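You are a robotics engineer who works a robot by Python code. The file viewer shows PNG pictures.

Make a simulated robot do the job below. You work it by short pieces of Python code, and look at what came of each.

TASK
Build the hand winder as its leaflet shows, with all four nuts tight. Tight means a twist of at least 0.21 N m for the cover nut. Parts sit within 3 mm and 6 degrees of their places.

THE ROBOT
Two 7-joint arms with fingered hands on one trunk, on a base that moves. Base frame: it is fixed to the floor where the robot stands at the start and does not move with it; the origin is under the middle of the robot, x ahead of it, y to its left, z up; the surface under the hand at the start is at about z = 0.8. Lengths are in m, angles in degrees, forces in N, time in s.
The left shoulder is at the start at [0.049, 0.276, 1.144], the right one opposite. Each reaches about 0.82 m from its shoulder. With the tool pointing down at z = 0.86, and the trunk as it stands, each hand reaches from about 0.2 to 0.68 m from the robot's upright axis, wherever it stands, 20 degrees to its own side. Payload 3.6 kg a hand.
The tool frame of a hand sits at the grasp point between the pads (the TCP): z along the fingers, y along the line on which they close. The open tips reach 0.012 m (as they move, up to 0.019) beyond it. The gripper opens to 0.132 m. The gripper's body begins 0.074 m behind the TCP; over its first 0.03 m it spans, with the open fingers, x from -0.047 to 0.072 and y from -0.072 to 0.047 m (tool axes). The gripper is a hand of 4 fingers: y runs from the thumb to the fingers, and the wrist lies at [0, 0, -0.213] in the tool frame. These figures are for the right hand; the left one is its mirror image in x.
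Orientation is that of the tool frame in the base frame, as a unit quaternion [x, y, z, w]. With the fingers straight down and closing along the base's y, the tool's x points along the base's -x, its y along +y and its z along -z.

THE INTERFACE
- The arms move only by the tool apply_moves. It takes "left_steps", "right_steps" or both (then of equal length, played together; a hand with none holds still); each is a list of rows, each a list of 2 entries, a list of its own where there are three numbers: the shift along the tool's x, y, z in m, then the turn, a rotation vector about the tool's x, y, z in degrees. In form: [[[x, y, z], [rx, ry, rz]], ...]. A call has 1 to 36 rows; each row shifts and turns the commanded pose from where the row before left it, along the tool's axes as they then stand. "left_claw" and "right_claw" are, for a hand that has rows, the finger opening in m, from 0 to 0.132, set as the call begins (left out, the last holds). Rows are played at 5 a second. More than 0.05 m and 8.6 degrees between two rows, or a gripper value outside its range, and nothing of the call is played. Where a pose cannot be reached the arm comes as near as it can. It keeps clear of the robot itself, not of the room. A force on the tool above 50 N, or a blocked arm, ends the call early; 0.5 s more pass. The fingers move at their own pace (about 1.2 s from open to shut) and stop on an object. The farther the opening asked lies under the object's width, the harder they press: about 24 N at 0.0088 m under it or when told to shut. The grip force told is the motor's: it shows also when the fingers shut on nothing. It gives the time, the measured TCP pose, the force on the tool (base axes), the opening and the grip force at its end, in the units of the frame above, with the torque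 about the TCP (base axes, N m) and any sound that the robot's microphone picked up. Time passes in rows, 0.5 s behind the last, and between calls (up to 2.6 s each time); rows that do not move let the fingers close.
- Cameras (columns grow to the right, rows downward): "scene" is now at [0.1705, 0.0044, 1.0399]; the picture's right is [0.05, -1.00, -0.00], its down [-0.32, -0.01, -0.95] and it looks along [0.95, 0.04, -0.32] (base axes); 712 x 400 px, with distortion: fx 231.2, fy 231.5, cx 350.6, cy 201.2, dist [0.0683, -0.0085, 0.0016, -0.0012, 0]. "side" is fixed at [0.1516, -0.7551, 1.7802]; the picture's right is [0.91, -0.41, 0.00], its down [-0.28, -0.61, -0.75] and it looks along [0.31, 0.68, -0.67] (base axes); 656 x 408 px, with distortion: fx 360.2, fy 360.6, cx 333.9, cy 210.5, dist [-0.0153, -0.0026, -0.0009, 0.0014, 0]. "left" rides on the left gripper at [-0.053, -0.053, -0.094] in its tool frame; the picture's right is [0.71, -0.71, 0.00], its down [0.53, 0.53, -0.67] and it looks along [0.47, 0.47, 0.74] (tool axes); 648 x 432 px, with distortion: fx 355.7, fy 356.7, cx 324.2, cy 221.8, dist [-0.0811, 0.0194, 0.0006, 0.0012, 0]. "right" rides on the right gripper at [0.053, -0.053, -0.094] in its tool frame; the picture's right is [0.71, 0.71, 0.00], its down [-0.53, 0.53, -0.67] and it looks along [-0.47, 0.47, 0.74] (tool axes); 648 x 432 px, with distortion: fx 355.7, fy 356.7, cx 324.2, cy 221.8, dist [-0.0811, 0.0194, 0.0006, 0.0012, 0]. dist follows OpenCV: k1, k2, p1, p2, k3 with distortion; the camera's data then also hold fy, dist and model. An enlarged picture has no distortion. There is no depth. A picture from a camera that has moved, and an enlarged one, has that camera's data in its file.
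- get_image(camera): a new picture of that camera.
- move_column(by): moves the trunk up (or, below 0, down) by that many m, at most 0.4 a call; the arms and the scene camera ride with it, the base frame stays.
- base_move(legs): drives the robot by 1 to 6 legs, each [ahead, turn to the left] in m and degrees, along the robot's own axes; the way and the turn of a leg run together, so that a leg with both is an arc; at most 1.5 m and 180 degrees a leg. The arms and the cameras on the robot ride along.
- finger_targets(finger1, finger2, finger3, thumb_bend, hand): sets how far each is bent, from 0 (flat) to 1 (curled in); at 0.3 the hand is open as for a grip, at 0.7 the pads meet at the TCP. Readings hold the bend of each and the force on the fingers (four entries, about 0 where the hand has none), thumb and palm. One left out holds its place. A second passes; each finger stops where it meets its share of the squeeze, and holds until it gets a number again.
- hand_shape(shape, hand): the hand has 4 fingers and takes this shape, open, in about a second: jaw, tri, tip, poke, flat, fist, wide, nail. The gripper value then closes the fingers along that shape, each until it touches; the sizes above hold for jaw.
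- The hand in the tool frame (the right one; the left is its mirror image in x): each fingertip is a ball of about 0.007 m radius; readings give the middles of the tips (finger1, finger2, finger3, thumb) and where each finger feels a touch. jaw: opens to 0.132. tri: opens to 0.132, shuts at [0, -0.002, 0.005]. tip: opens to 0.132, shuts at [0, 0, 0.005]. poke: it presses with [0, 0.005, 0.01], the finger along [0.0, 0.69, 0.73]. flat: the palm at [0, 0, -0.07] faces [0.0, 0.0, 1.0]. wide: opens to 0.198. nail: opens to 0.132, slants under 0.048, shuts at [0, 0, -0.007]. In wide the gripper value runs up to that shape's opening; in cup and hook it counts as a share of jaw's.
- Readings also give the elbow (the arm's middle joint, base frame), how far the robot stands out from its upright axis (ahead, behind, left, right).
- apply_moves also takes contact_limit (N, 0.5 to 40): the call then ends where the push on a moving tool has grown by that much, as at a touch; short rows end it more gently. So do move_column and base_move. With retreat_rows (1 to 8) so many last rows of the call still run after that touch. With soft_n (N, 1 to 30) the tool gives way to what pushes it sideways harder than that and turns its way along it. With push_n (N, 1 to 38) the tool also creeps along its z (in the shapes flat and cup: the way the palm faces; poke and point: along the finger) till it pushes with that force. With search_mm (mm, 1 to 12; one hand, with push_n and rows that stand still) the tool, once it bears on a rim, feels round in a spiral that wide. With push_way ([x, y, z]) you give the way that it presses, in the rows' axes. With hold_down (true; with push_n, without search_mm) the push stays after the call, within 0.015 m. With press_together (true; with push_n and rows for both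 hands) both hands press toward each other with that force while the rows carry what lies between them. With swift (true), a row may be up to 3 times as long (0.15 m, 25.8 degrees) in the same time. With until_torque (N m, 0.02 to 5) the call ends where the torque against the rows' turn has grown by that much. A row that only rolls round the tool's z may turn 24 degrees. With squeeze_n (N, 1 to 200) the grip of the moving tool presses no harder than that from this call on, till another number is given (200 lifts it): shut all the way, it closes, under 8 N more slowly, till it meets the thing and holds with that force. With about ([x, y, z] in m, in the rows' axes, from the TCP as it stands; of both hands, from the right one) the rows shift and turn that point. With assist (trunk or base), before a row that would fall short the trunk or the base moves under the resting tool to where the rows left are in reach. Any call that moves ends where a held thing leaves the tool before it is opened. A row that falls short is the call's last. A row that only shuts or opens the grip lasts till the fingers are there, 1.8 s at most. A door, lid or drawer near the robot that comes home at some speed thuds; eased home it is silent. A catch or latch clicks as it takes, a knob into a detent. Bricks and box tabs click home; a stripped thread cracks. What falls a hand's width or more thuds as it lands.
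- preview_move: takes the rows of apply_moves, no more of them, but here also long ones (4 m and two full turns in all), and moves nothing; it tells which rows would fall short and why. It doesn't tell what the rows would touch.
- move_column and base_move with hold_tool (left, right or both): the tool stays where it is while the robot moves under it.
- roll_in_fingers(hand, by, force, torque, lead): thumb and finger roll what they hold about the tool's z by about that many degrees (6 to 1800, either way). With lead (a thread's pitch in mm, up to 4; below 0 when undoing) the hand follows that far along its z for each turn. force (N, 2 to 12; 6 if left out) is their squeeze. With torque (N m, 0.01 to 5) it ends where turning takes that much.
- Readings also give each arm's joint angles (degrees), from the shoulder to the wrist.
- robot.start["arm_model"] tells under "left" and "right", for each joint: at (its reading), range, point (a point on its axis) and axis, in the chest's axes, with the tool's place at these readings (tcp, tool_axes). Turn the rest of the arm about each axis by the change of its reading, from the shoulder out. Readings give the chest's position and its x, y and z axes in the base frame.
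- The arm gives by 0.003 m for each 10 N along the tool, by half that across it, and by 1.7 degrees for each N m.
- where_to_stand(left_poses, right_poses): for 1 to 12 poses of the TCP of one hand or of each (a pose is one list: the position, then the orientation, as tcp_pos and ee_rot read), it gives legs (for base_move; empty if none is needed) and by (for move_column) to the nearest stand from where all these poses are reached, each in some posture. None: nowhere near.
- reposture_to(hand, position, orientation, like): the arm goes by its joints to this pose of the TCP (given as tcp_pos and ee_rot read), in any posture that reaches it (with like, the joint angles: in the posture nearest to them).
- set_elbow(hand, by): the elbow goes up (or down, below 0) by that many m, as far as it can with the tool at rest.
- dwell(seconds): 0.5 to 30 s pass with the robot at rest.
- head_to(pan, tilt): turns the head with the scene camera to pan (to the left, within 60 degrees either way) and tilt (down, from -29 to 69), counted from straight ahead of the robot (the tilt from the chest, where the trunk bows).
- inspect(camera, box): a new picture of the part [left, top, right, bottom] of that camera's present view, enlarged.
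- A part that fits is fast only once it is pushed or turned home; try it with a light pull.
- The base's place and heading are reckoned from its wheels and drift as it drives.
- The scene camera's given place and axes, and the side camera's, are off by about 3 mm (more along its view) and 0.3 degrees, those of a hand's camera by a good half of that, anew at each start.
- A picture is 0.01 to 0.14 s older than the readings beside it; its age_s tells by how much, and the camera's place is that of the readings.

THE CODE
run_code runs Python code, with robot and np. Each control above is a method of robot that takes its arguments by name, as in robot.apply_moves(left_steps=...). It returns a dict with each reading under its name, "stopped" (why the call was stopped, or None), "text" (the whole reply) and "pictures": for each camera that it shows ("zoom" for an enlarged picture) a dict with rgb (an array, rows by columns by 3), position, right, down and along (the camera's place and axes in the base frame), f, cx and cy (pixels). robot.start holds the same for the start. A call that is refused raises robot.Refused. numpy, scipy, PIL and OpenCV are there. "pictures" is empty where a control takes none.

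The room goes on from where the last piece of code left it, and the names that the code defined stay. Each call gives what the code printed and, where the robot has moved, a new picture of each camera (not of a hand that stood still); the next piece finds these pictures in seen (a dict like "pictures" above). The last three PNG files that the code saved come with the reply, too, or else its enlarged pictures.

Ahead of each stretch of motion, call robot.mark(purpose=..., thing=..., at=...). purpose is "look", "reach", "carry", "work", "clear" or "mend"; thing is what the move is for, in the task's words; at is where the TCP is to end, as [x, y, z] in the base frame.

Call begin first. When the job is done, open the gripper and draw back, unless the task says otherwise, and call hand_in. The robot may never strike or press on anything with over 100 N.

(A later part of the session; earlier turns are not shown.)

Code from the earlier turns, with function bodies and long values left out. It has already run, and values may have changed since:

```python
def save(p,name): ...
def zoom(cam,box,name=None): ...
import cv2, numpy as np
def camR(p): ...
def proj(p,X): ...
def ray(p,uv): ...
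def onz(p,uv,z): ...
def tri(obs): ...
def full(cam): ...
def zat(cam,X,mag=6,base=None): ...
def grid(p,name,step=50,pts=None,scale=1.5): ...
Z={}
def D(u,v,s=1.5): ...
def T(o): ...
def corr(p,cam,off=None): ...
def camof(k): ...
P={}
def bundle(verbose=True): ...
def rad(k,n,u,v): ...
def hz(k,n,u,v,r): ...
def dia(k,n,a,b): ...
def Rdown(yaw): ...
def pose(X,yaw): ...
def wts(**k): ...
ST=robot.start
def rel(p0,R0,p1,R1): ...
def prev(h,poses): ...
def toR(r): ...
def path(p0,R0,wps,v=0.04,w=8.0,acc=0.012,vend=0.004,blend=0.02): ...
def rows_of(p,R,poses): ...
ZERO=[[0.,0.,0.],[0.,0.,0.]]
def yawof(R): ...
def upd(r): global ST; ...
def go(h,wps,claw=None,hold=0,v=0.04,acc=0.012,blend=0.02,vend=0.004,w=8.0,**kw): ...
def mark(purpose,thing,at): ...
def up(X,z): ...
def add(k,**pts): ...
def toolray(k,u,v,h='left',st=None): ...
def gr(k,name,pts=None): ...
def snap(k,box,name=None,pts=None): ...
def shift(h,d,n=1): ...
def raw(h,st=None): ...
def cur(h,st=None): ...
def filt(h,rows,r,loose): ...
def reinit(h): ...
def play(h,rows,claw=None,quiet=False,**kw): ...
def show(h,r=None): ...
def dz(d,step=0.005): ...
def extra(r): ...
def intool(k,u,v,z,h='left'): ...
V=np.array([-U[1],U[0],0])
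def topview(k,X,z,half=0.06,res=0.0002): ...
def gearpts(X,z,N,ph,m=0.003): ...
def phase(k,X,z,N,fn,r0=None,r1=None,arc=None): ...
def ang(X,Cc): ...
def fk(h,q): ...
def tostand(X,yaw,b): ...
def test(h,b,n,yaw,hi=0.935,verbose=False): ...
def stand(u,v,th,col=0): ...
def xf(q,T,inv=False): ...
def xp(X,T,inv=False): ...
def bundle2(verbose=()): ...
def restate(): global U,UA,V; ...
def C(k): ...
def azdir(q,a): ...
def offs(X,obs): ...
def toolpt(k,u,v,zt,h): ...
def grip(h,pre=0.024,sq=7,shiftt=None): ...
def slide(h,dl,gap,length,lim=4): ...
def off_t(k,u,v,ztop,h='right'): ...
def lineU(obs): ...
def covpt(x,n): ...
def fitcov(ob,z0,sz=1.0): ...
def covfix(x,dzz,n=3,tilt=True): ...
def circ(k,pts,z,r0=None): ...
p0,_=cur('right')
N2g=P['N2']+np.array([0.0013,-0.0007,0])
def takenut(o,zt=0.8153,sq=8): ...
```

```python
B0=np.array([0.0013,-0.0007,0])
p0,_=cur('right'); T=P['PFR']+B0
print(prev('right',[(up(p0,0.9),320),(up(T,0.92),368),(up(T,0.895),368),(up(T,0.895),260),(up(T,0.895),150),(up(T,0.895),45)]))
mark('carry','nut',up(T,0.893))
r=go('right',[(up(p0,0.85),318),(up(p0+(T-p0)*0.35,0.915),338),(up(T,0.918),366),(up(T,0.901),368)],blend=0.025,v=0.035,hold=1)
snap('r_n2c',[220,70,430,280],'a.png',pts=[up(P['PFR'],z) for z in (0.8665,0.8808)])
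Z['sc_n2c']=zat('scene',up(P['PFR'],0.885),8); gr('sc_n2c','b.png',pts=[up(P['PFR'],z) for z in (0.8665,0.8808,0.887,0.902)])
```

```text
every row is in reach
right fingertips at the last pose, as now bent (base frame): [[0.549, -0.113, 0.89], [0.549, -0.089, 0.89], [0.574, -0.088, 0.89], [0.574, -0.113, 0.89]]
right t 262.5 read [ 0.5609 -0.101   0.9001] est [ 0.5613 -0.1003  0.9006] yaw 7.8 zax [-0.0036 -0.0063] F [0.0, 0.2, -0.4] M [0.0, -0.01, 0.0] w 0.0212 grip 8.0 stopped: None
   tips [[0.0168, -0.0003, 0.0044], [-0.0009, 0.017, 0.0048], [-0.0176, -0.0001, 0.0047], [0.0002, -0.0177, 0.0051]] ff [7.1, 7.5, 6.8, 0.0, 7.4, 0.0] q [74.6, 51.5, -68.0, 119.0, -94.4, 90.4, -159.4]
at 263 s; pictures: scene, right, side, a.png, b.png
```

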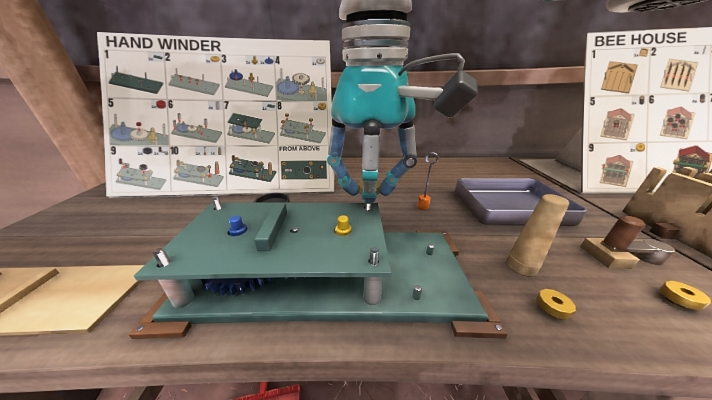

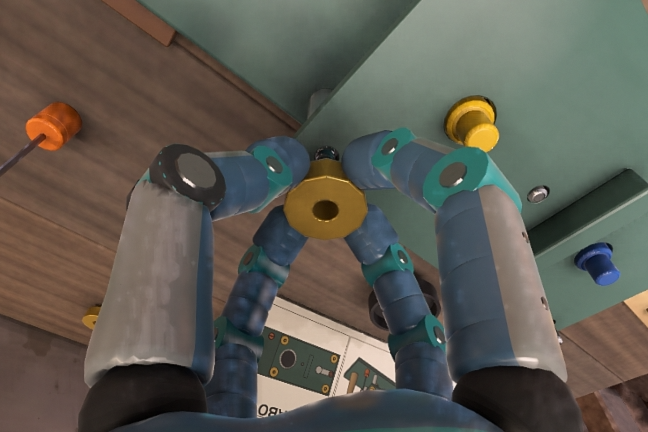

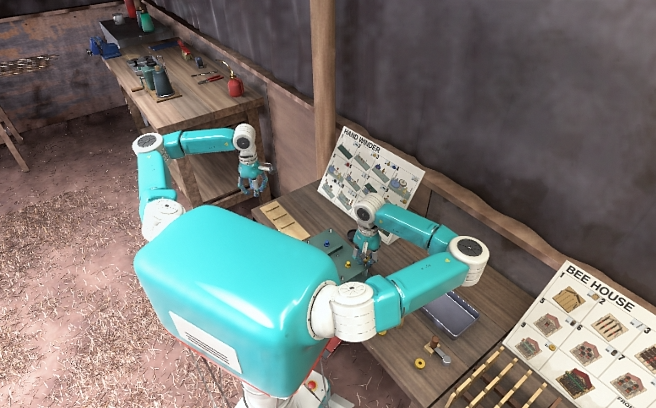

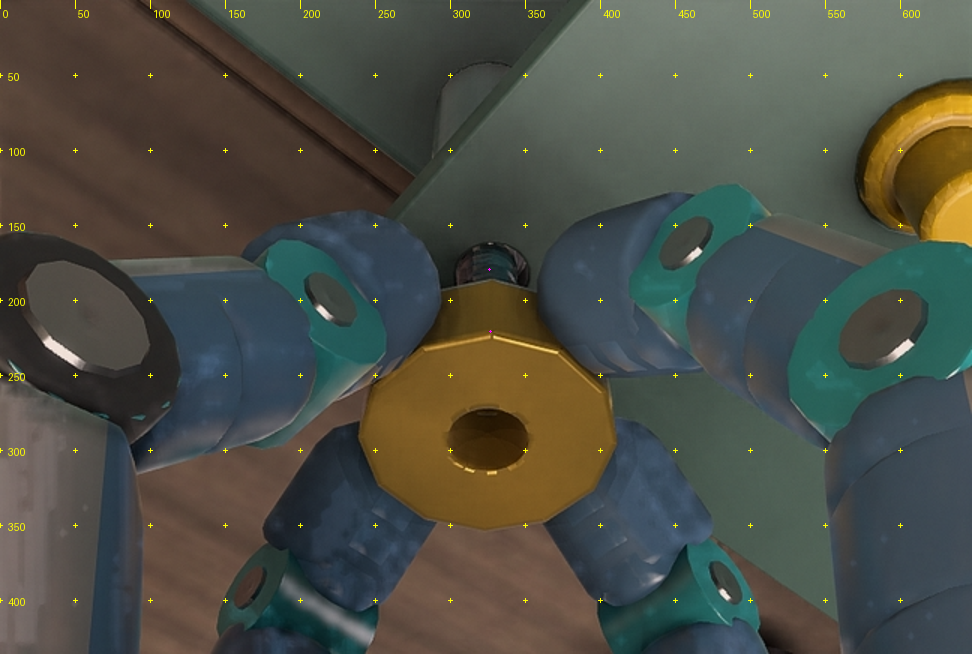

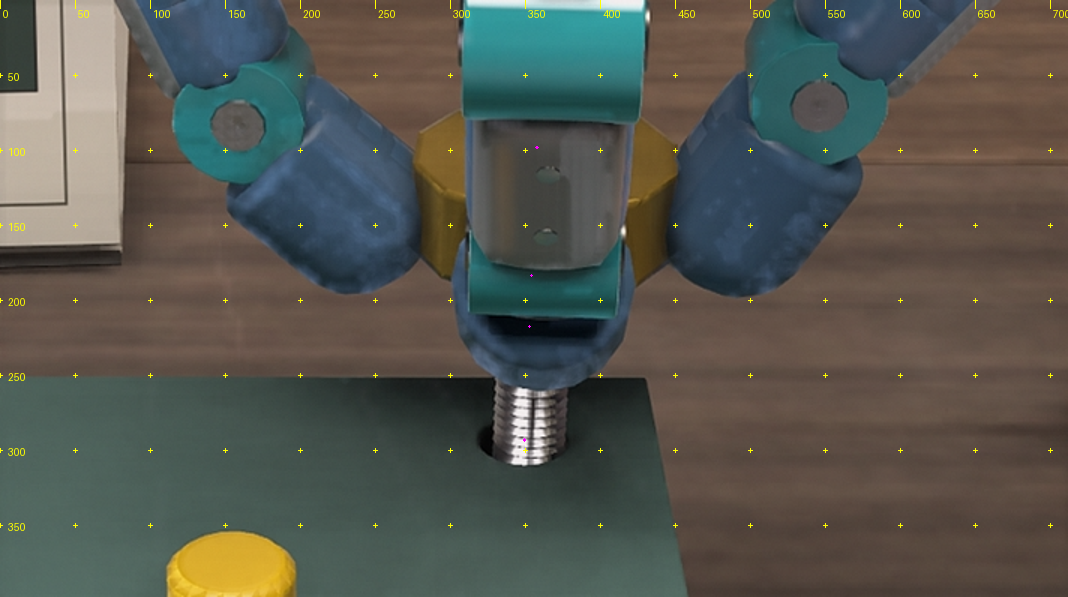

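```python
snap('r_n2d',[290,135,362,183],'a.png')
s=offs(P['PFR'],[('r_n2c',[(359,437),(616,437)],[(464,268),(518,268)]),('sc_n2c',[(414,165),(678,165)],[(494,410),(568,410)])])
```

```text
    r_n2c n [-0.799   0.6013] mm 0.61
    sc_n2c n [-0.1303  0.9915] mm 0.40
    shift mm [-0.5123  0.336 ]
at 263 s; pictures: a.png
```

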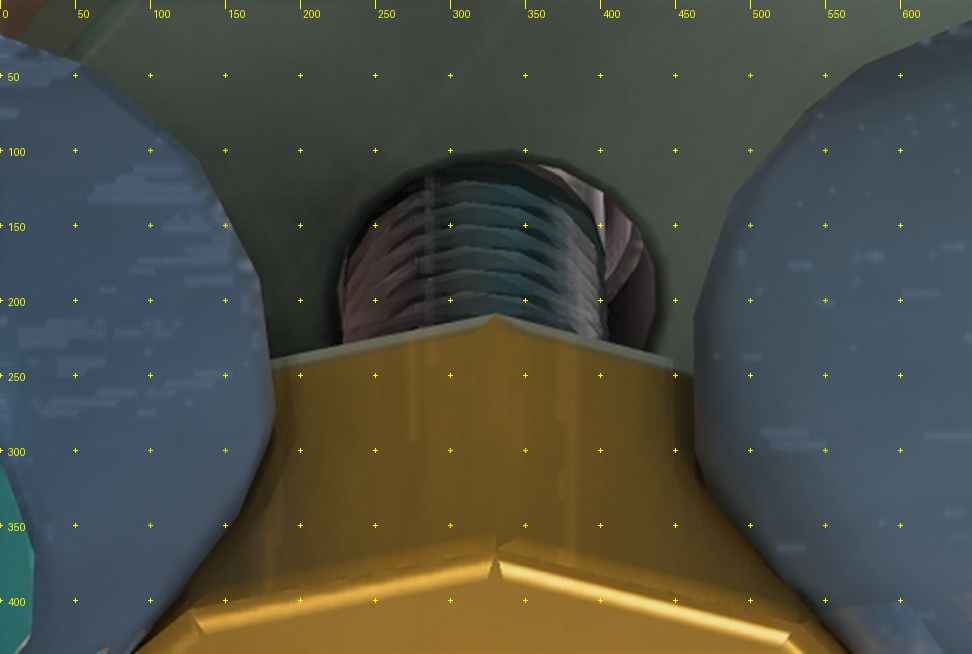

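```python
r=play('right',shift('right',[0.00025,0.00044,-0.003],1)+dz(0.016,0.002),contact_limit=3)
print(r['right_touch'],r['text'][-400:])
snap('r_n2e',[220,70,430,280],'a.png')
Z['sc_n2e']=zat('scene',up(P['PFR'],0.885),8); gr('sc_n2e','b.png',pts=[up(P['PFR'],z) for z in (0.8665,0.8808,0.887,0.902)])
```

```text
>> stopped in row 9 (right hand): the force on the tool changed by as much as was asked; the commanded pose now lies on the row's line, as far along as the tool got
right t 265.0 read [ 0.5604 -0.1012  0.8843] est [ 0.5611 -0.1005  0.8843] yaw 7.8 zax [-0.0036 -0.0063] F [1.2, -0.8, 1.6] M [-0.01, -0.05, 0.0] w 0.0212 grip 7.2 stopped: stopped in row 9 (right hand): the force on the tool changed by as much as was asked; the commanded pose now lies on the row's line, as far along as the tool got
   tips [[0.0168, -0.0003, 0.0044], [-0.0009, 0.017, 0.0048], [-0.0176, -0.0001, 0.0047], [0.0002, -0.0177, 0.0051]] ff [7.0, 7.8, 7.3, 0.1, 8.4, 0.0] q [73.1, 50.7, -69.2, 118.4, -96.7, 89.2, -159.7]
[[0.0134, -0.0001, 0.0044], [0.0003, 0.0132, 0.0055], [-0.0132, 0.0002, 0.0052], [-0.0003, -0.0135, 0.0049]] , heading: [0.155, -0.1991, 36.4]
stands out: [0.47, 0.255, 0.591, 0.502]
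chest position: [0.1642, -0.1926, 1.1255]
chest axes: [[0.8033, 0.5944, -0.0379], [-0.5948, 0.8039, 0.0001], [0.0306, 0.0225, 0.9993]]
head pan, tilt: [-23.9, 30.0]
stopped in row 9 (right hand): the force on the tool changed by as much as was asked; the commanded pose now lies on the row's line, as far along as the tool got
at 265 s; pictures: scene, right, side, a.png, b.png
```

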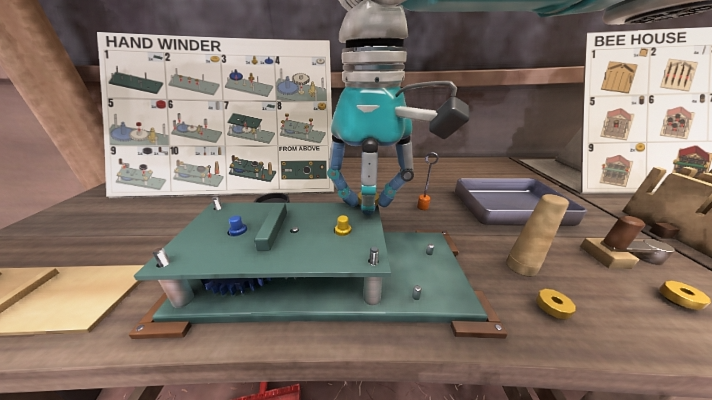

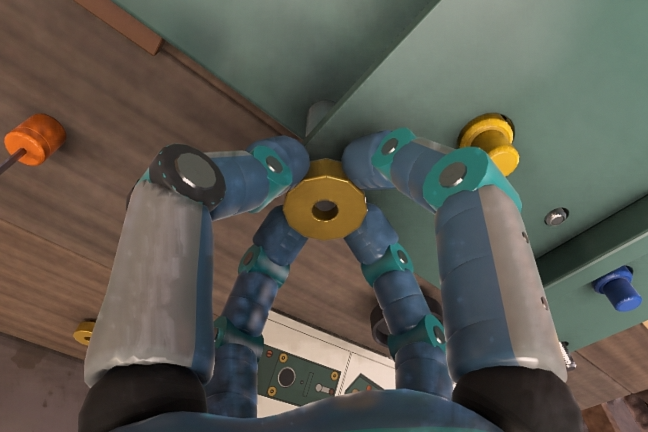

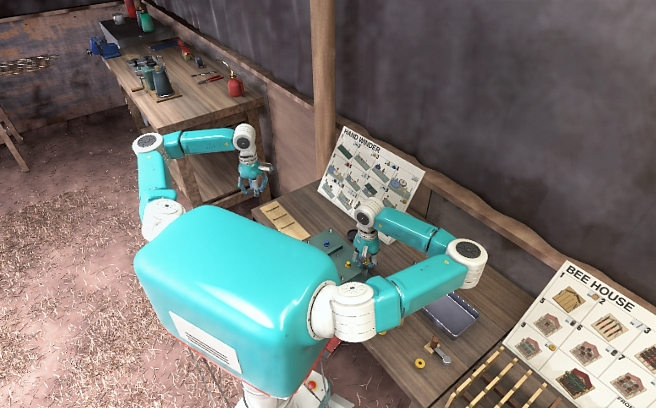

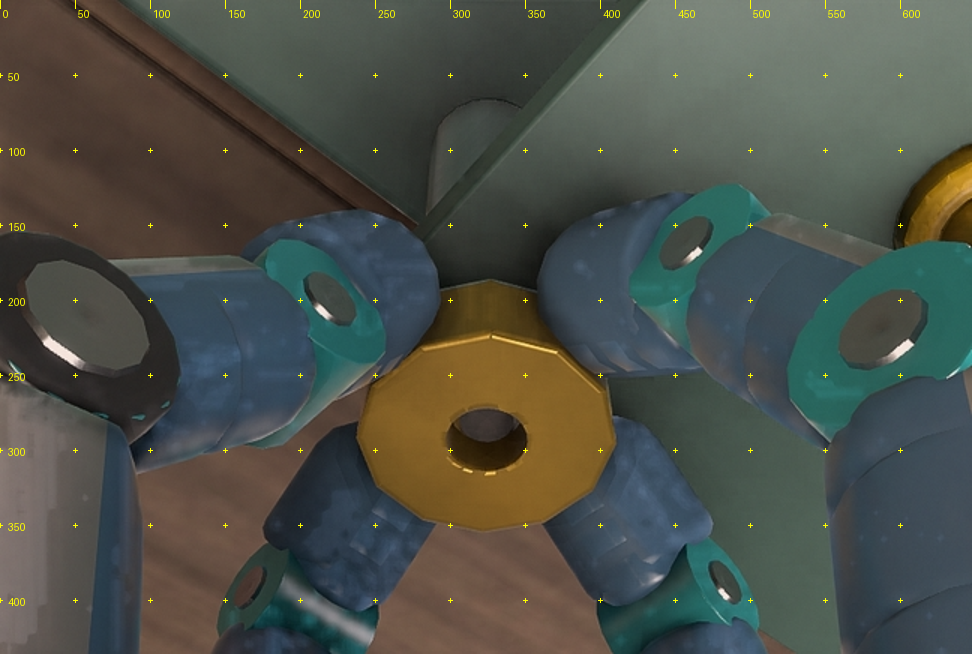

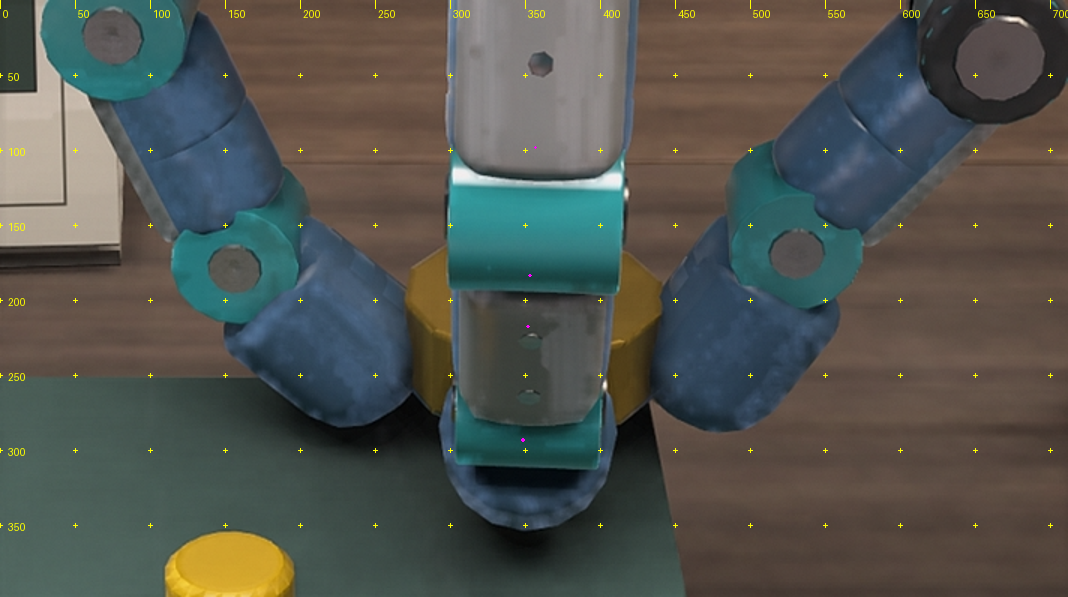

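```python
def roll(deg,step): 
    n=int(np.ceil(abs(deg)/step)); return [[[0.,0.,0.],[0.,0.,float(deg/n)]]]*n
mark('work','nut',up(T,0.881))
z0=ST['right_tcp_pos'][2]
r=play('right',roll(320,16),push_n=3,until_torque=0.1)
print(r['text'][-500:]); print(r['right_touch'])
snap('r_n2e',[220,70,430,280],'a.png')
Z['sc_n2f']=zat('scene',up(P['PFR'],0.885),8); gr('sc_n2f','b.png',pts=[up(P['PFR'],z) for z in (0.8665,0.8808,0.887,0.902)])
```

```text
right t 269.4 read [ 0.561  -0.1006  0.8812] est [ 0.5611 -0.1005  0.8812] yaw 48.1 zax [0. 0.] F [0.8, -1.9, 0.9] M [0.03, 0.0, 0.07] w 0.0208 grip 8.5 stopped: None
   tips [[0.0168, -0.0003, 0.0044], [-0.0005, 0.0167, 0.0059], [-0.0176, -0.0001, 0.0047], [0.0002, -0.0177, 0.0051]] ff [7.3, 8.0, 7.5, 0.0, 8.7, 0.0] q [58.0, 42.7, -50.6, 118.2, -105.8, 105.8, 156.7]
 0.0046], [0.0006, -0.0129, 0.0054]]
right_joint angles: [58.0, 42.7, -50.6, 118.2, -105.8, 105.8, 156.7]
right_elbow: [0.6509, -0.3664, 1.0261]
right joints allow a turn about the tool's z of: [10.0, -330.0]
trunk travel left (down, up): [-0.402, 0.274]
robot x, y, heading: [0.155, -0.1991, 36.4]
stands out: [0.47, 0.256, 0.591, 0.5]
chest position: [0.1644, -0.1928, 1.1258]
chest axes: [[0.8033, 0.5944, -0.038], [-0.5948, 0.8039, 0.0003], [0.0308, 0.0223, 0.9993]]
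head pan, tilt: [-23.9, 30.0]
[[0.013, 0.0002, 0.0054], [-0.0001, 0.0132, 0.0062], [-0.0129, -0.0002, 0.0046], [0.0006, -0.0129, 0.0054]]
at 269 s; pictures: scene, right, side, a.png, b.png
```

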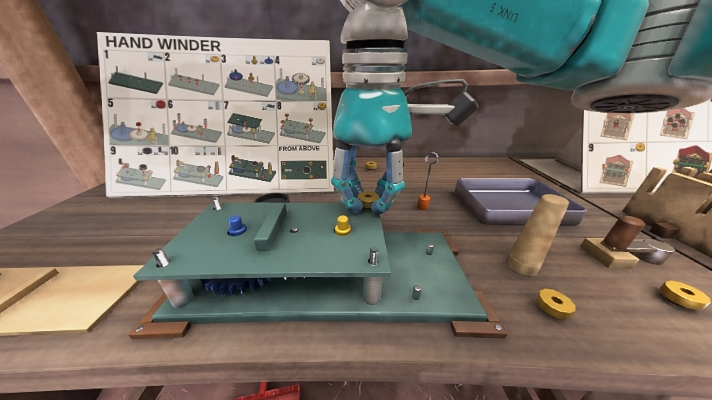

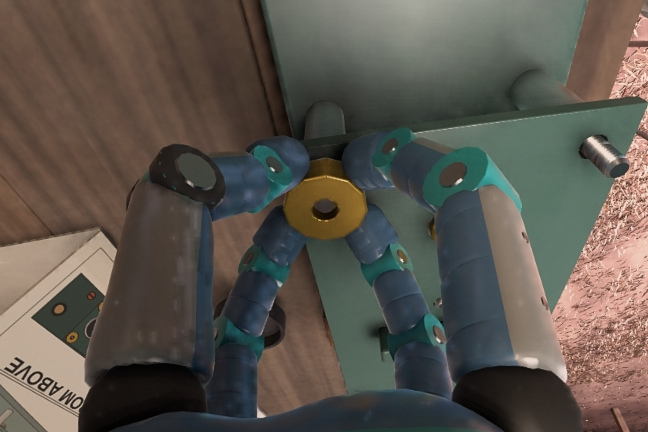

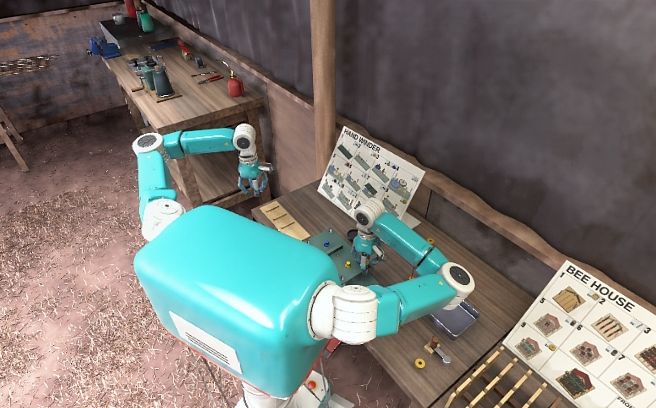

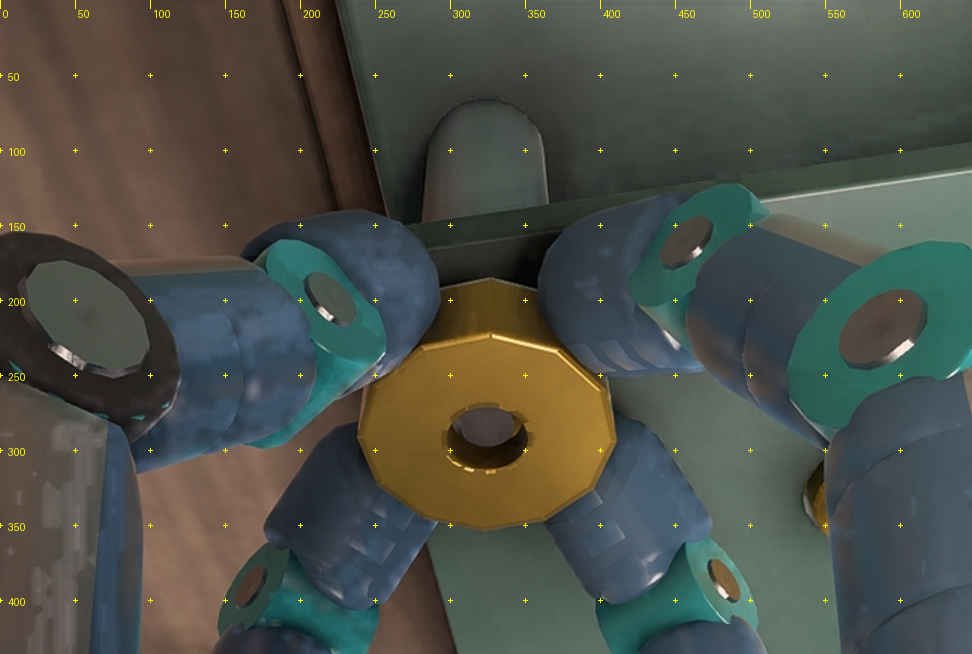

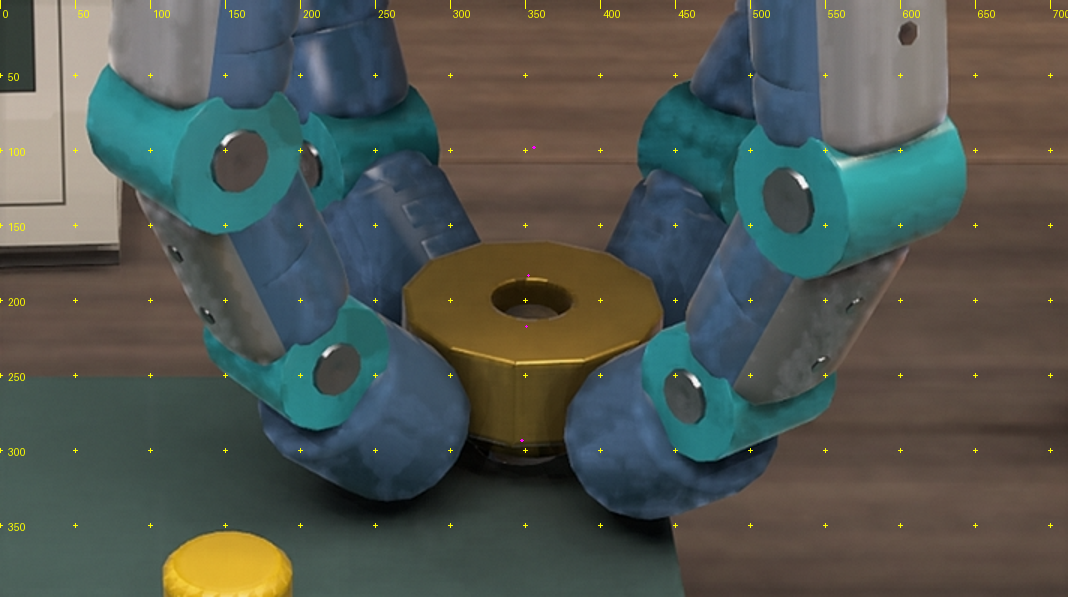

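```python
def back(deg=320,rise=0.0012,claw=0.034):
    return play('right',[ZERO,[[0.,0.,-rise],[0.,0.,-8.]]]+roll(-(deg-20),24)+[[[0.,0.,0.],[0.,0.,-12.]]],claw=claw,quiet=True)
def fwd(rows,sq=8,tq=0.1,push=2):
    r=play('right',[ZERO]*2+rows,claw=0,squeeze_n=sq,push_n=push,until_torque=tq); return r
r=back(); show('right')
Z['sc_n2g']=zat('scene',up(P['PFR'],0.885),8); gr('sc_n2g','a.png',pts=[up(P['PFR'],z) for z in (0.8665,0.8808,0.887,0.902)])
r=fwd(roll(10,10)+roll(300,24)+roll(10,10))
print(r['right_touch'])
Z['sc_n2h']=zat('scene',up(P['PFR'],0.885),8); gr('sc_n2h','b.png',pts=[up(P['PFR'],z) for z in (0.8665,0.8808,0.887,0.902)])
```

```text
right t 273.9 read [ 0.5608 -0.1003  0.8815] est [ 0.561  -0.1005  0.882 ] yaw 8.0 zax [-0.002  -0.0001] F [0.4, 0.4, -0.3] M [0.02, 0.05, -0.02] w 0.0331 grip 0.0 stopped: None
   tips [[0.0238, 0.0007, 0.0064], [-0.0007, 0.0241, 0.005], [-0.0241, 0.0003, 0.0049], [0.0003, -0.024, 0.0056]] ff [0.0, 0.1, 0.0, 0.0, 0.1, 0.0] q [75.0, 51.5, -71.6, 118.7, -96.0, 87.1, -159.6]
right t 279.6 read [ 0.5609 -0.1004  0.8803] est [ 0.561  -0.1005  0.8803] yaw 48.0 zax [ 0.0008 -0.0018] F [0.8, -0.9, 1.7] M [-0.04, -0.01, 0.01] w 0.0192 grip 8.7 stopped: None
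   tips [[0.0163, -0.0009, 0.0049], [-0.0005, 0.0175, 0.0055], [-0.0174, 0.0005, 0.0053], [-0.0003, -0.0169, 0.0067]] ff [8.4, 7.3, 8.8, 0.0, 9.9, 0.0] q [60.7, 44.7, -54.2, 118.2, -103.8, 102.4, 157.7]
[[0.0113, 0.0003, 0.0053], [-0.0008, 0.0125, 0.0045], [-0.0141, 0.0002, 0.0054], [0.0001, -0.0128, 0.0057]]
at 280 s; pictures: scene, side, a.png, b.png
```

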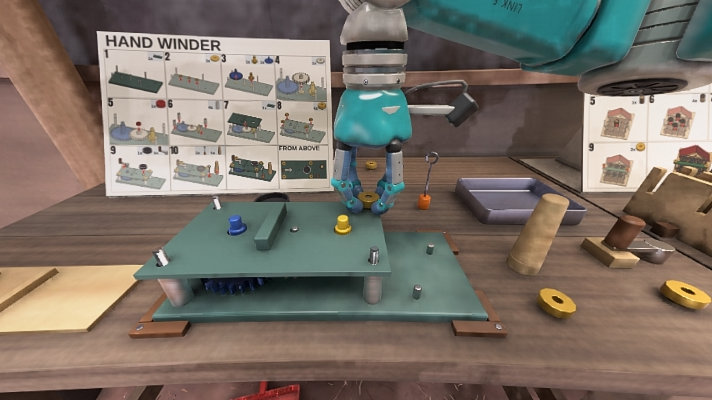

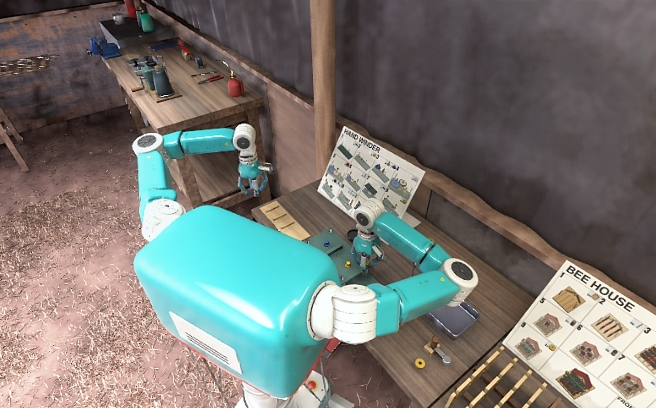

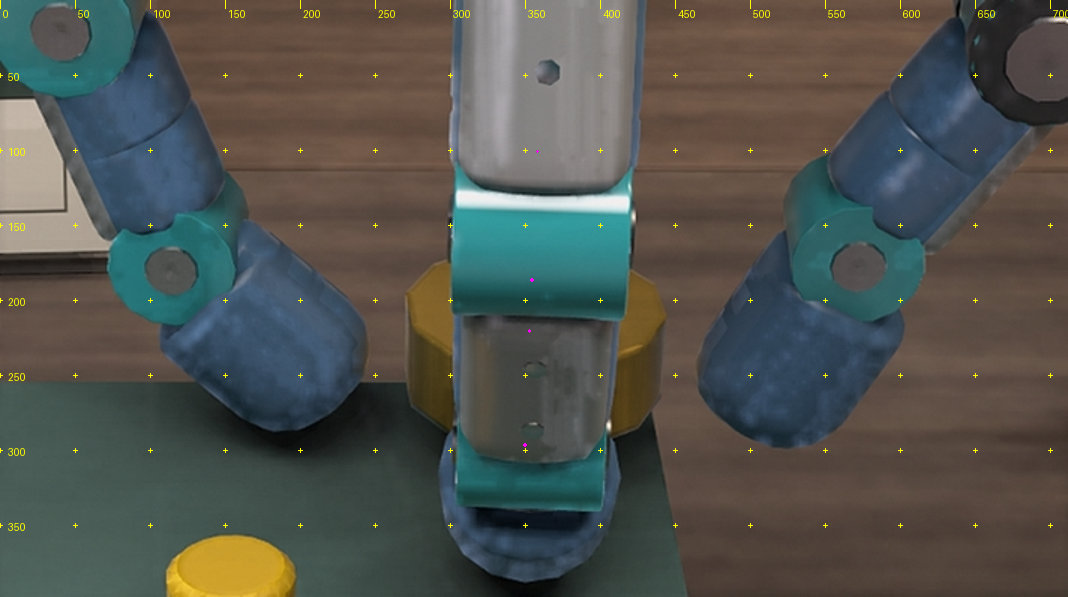

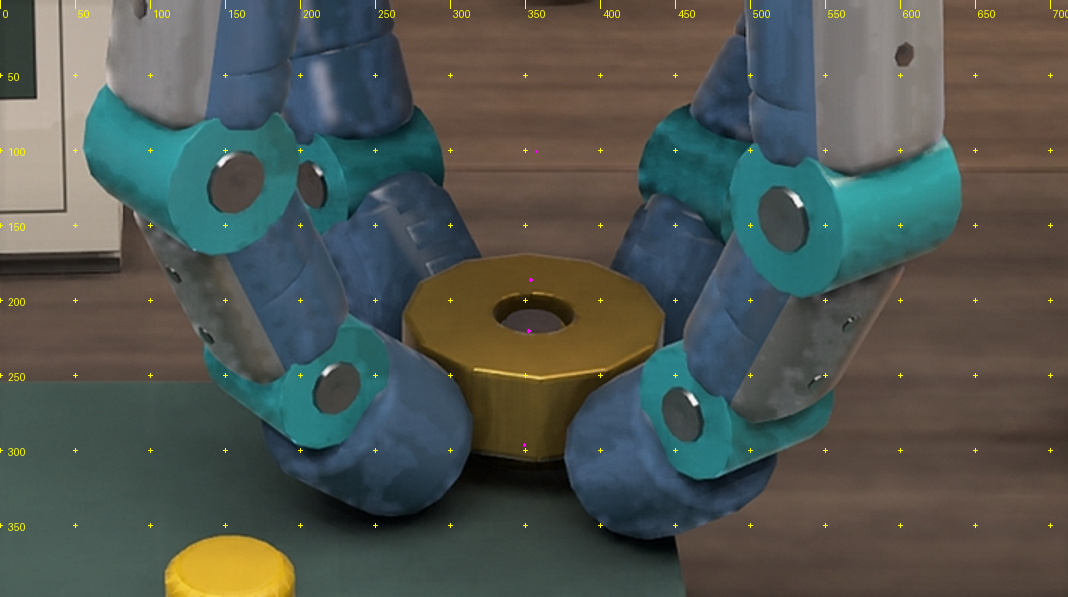

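```python
r=back(rise=0.002)
r=fwd(roll(320,14),tq=0.12)
print(r['right_touch'],r['right_moment'])
print(r['text'][-300:])
Z['sc_n2h']=zat('scene',up(P['PFR'],0.885),8); gr('sc_n2h','b.png',pts=[up(P['PFR'],z) for z in (0.8665,0.8808,0.887,0.902)])
```

```text
right t 291.0 read [ 0.5614 -0.0997  0.8801] est [ 0.5613 -0.1003  0.8801] yaw 47.9 zax [0. 0.] F [1.5, -0.6, 1.6] M [-0.01, -0.02, 0.05] w 0.0215 grip 8.2 stopped: None
   tips [[0.0171, 0.0003, 0.0052], [0.0001, 0.0173, 0.0057], [-0.0172, 0.0004, 0.0052], [0.0, -0.0161, 0.0054]] ff [6.6, 8.5, 8.0, 0.0, 9.2, 0.0] q [60.3, 44.5, -54.0, 118.1, -104.2, 102.5, 157.6]
[[0.0127, 0.0006, 0.0048], [-0.0004, 0.0135, 0.0054], [-0.0131, 0.0001, 0.0054], [0.0003, -0.0124, 0.0056]] [-0.01, -0.02, 0.05]
30.0]
trunk travel left (down, up): [-0.401, 0.274]
robot x, y, heading: [0.155, -0.1991, 36.4]
stands out: [0.47, 0.256, 0.591, 0.503]
chest position: [0.1639, -0.1929, 1.1262]
chest axes: [[0.8033, 0.5944, -0.0377], [-0.5948, 0.8039, 0.0001], [0.0303, 0.0223, 0.9993]]
head pan, tilt: [-23.9, 30.0]
at 291 s; pictures: scene, side, b.png
```

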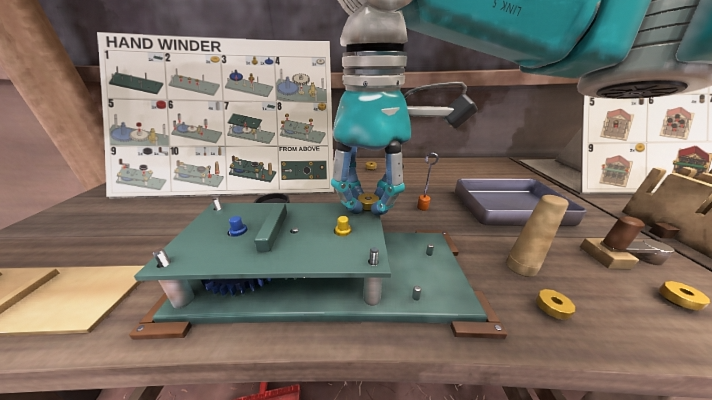

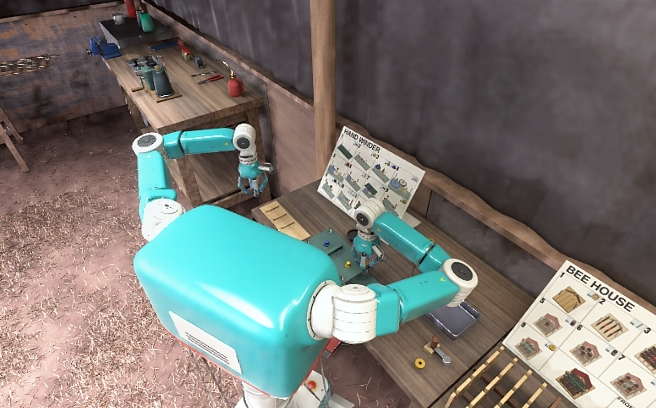

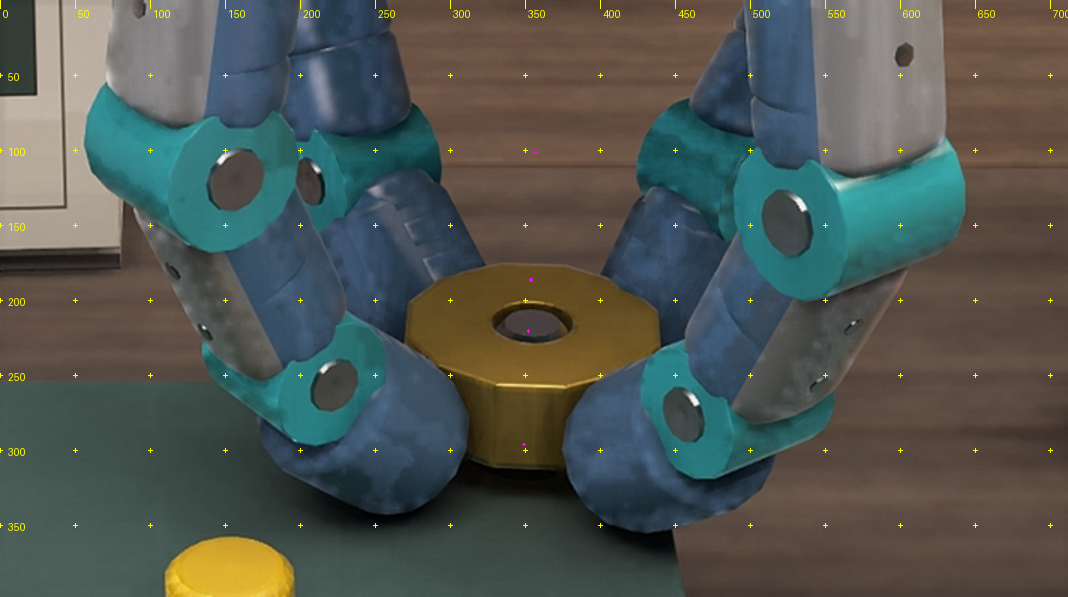

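```python
r=back(rise=0.0018)
r=fwd(roll(320,14),tq=0.12)
print(r['right_touch'],r['right_moment'])
print(r['text'][-300:])
Z['sc_n2h']=zat('scene',up(P['PFR'],0.885),8); gr('sc_n2h','b.png',pts=[up(P['PFR'],z) for z in (0.8665,0.8808,0.887,0.902)])
```

```text
>> stopped in row 14 (right hand): the torque grew by the amount asked; the commanded pose is now the measured one
right t 299.8 read [ 0.5612 -0.1002  0.8809] est [ 0.5613 -0.1002  0.8809] yaw -147.4 zax [-0.0027 -0.005 ] F [1.5, -0.5, -0.5] M [-0.01, 0.04, 0.01] w 0.0199 grip 7.6 stopped: stopped in row 14 (right hand): the torque grew by the amount asked; the commanded pose is now the measured one
   tips [[0.0164, 0.0001, 0.0052], [-0.0003, 0.0174, 0.0051], [-0.017, -0.0003, 0.006], [0.0003, -0.0171, 0.006]] ff [7.3, 8.3, 7.9, 0.0, 9.1, 0.0] q [69.3, 49.3, -65.2, 118.1, -98.8, 92.6, -5.1]
[[0.0122, 0.0005, 0.0046], [-0.0004, 0.0135, 0.005], [-0.013, 0.0001, 0.0064], [-0.0001, -0.0133, 0.0063]] [-0.01, 0.04, 0.01]
7, 0.256, 0.591, 0.504]
chest position: [0.1641, -0.1928, 1.1265]
chest axes: [[0.8033, 0.5944, -0.0378], [-0.5948, 0.8039, 0.0001], [0.0305, 0.0224, 0.9993]]
head pan, tilt: [-23.9, 30.0]
stopped in row 14 (right hand): the torque grew by the amount asked; the commanded pose is now the measured one
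at 300 s; pictures: scene, right, side, b.png
```

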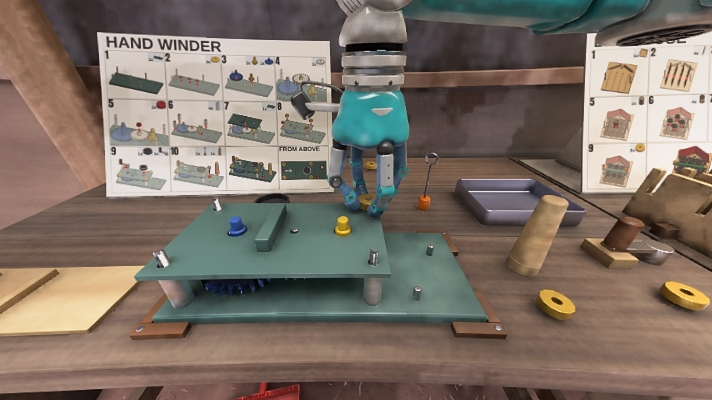

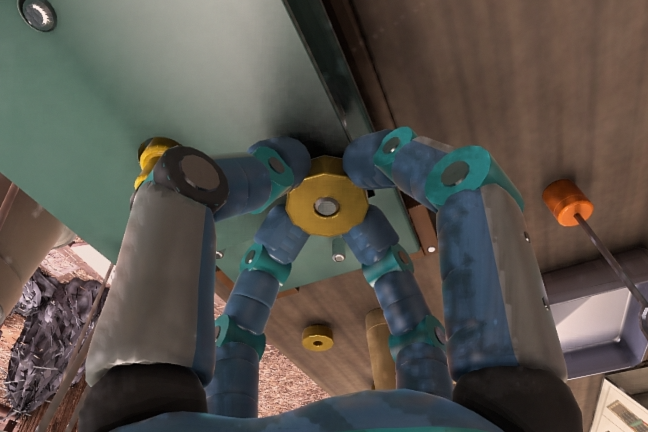

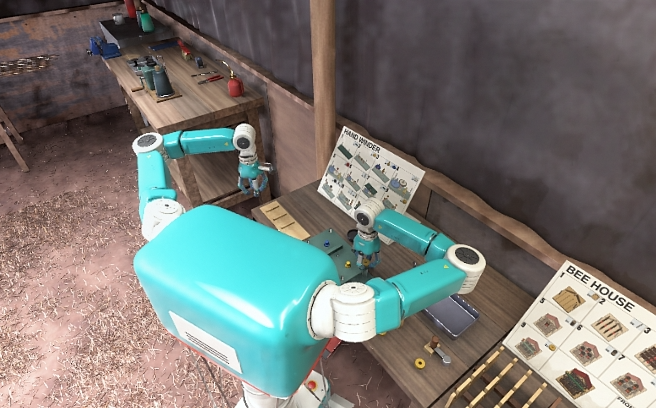

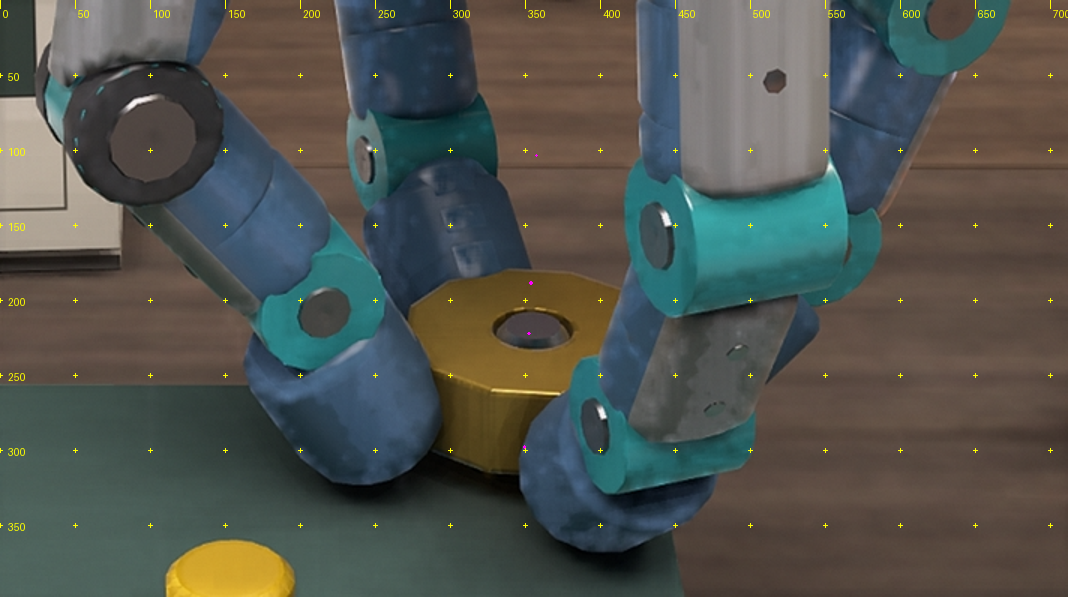

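```python
y0=yawof(cur('right')[1])
snap('r_t0',[220,70,430,280],'a.png')
r=play('right',[ZERO]*2+roll(75,3),claw=0,squeeze_n=16,until_torque=0.30)
print('turned',y0-yawof(cur('right')[1]),r['right_moment'],r['right_touch'])
print([l for l in r['text'].split('\n') if 'sound' in l or 'heard' in l or 'crack' in l or 'click' in l])
snap('r_t1',[220,70,430,280],'b.png')
```

```text
>> stopped in row 19 (right hand): the torque grew by the amount asked; the commanded pose is now the measured one
right t 306.3 read [ 0.5612 -0.1001  0.8786] est [ 0.5613 -0.1001  0.8786] yaw 166.1 zax [-0.0022 -0.0017] F [1.8, -1.8, 2.1] M [-0.01, 0.0, 0.22] w 0.0198 grip 16.0 stopped: stopped in row 19 (right hand): the torque grew by the amount asked; the commanded pose is now the measured one
   tips [[0.0164, 0.0001, 0.0052], [-0.0003, 0.0174, 0.0051], [-0.0154, 0.0003, 0.0062], [0.0005, -0.0163, 0.0055]] ff [16.1, 15.5, 15.2, 0.1, 16.4, 0.0] q [67.1, 48.4, -62.6, 118.1, -100.1, 94.6, 41.0]
turned -313.4750668430597 [-0.01, 0.0, 0.22] [[0.013, 0.0001, 0.0041], [0.0004, 0.0137, 0.0039], [-0.0139, -0.0002, 0.0052], [0.0001, -0.0123, 0.0051]]
[]
at 306 s; pictures: scene, right, side, a.png, b.png
```

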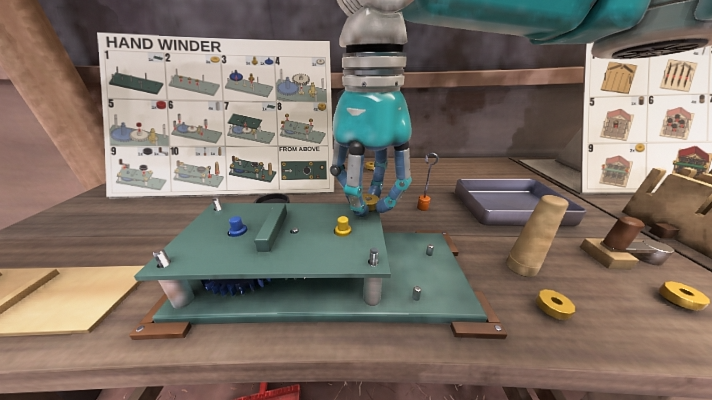

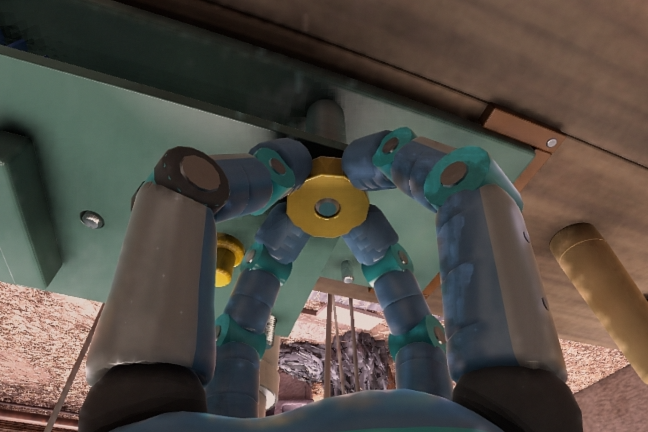

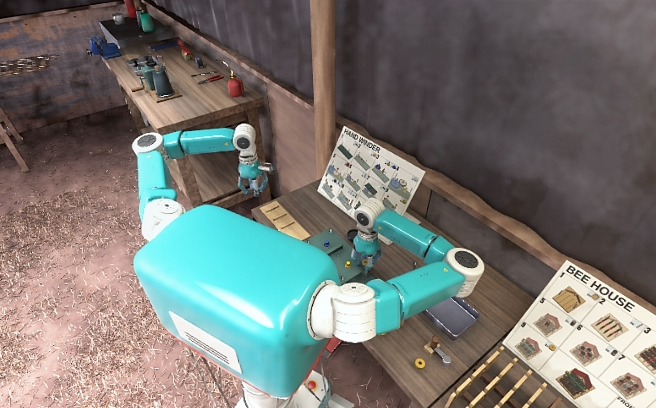

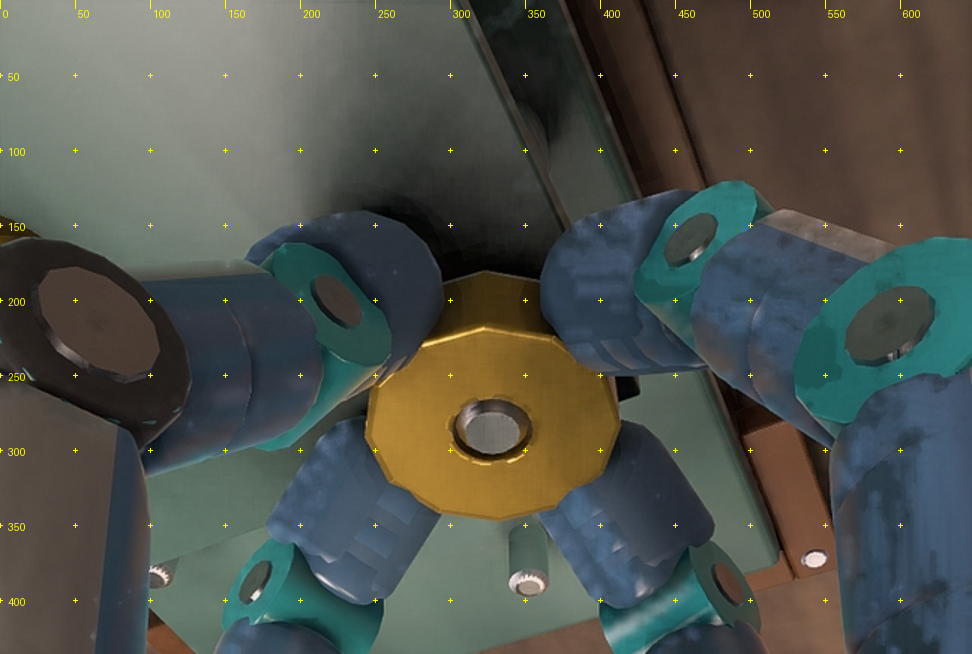

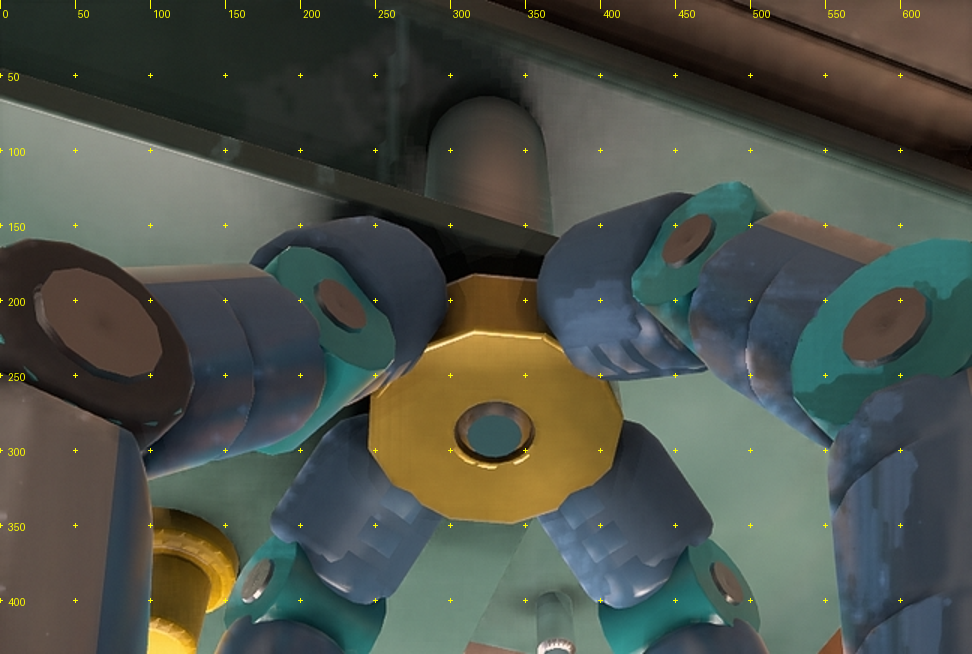

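```python
r=play('right',roll(9,3)+[ZERO]*2)
print(r['right_moment'],r.get('right_mean force'),[k for k in r.keys() if 'sound' in k or 'mean' in k])
snap('r_t2',[220,70,430,280],'b.png')
print(prev('right',[(up(T,0.92),166),(up(T+(P['N1']-T)*0.5,0.93),250),(up(P['N1']-0.03*V,0.90),318),(up(P['N1'],0.815),320)]))
```

```text
right t 307.8 read [ 0.5612 -0.1002  0.8785] est [ 0.5612 -0.1002  0.8786] yaw 157.6 zax [0.0024 0.0016] F [0.8, 1.1, 2.7] M [0.01, 0.0, 0.31] w 0.0198 grip 16.0 stopped: None
   tips [[0.0164, 0.0001, 0.0052], [-0.0003, 0.0174, 0.0051], [-0.0154, 0.0003, 0.0062], [0.0005, -0.0163, 0.0055]] ff [16.2, 15.3, 15.7, 0.0, 17.6, 0.0] q [66.6, 48.3, -62.1, 118.4, -100.6, 95.0, 49.6]
[0.01, 0.0, 0.31] [1.43, 1.32, 2.43] ['left_mean force', 'right_mean force']
right hand would fall short: row 4 (row 4: joint 7 at its end (1 is at the shoulder); short by 0.046 m and 1.0 degrees; another posture of the arm reaches the last pose; with assist the robot looks for a place from which the rows are in reach)
right fingertips at the last pose, as now bent (base frame): [[0.842, -0.054, 0.812], [0.866, -0.052, 0.812], [0.867, -0.075, 0.812], [0.845, -0.077, 0.812]]
at 308 s; pictures: scene, right, side, b.png
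```

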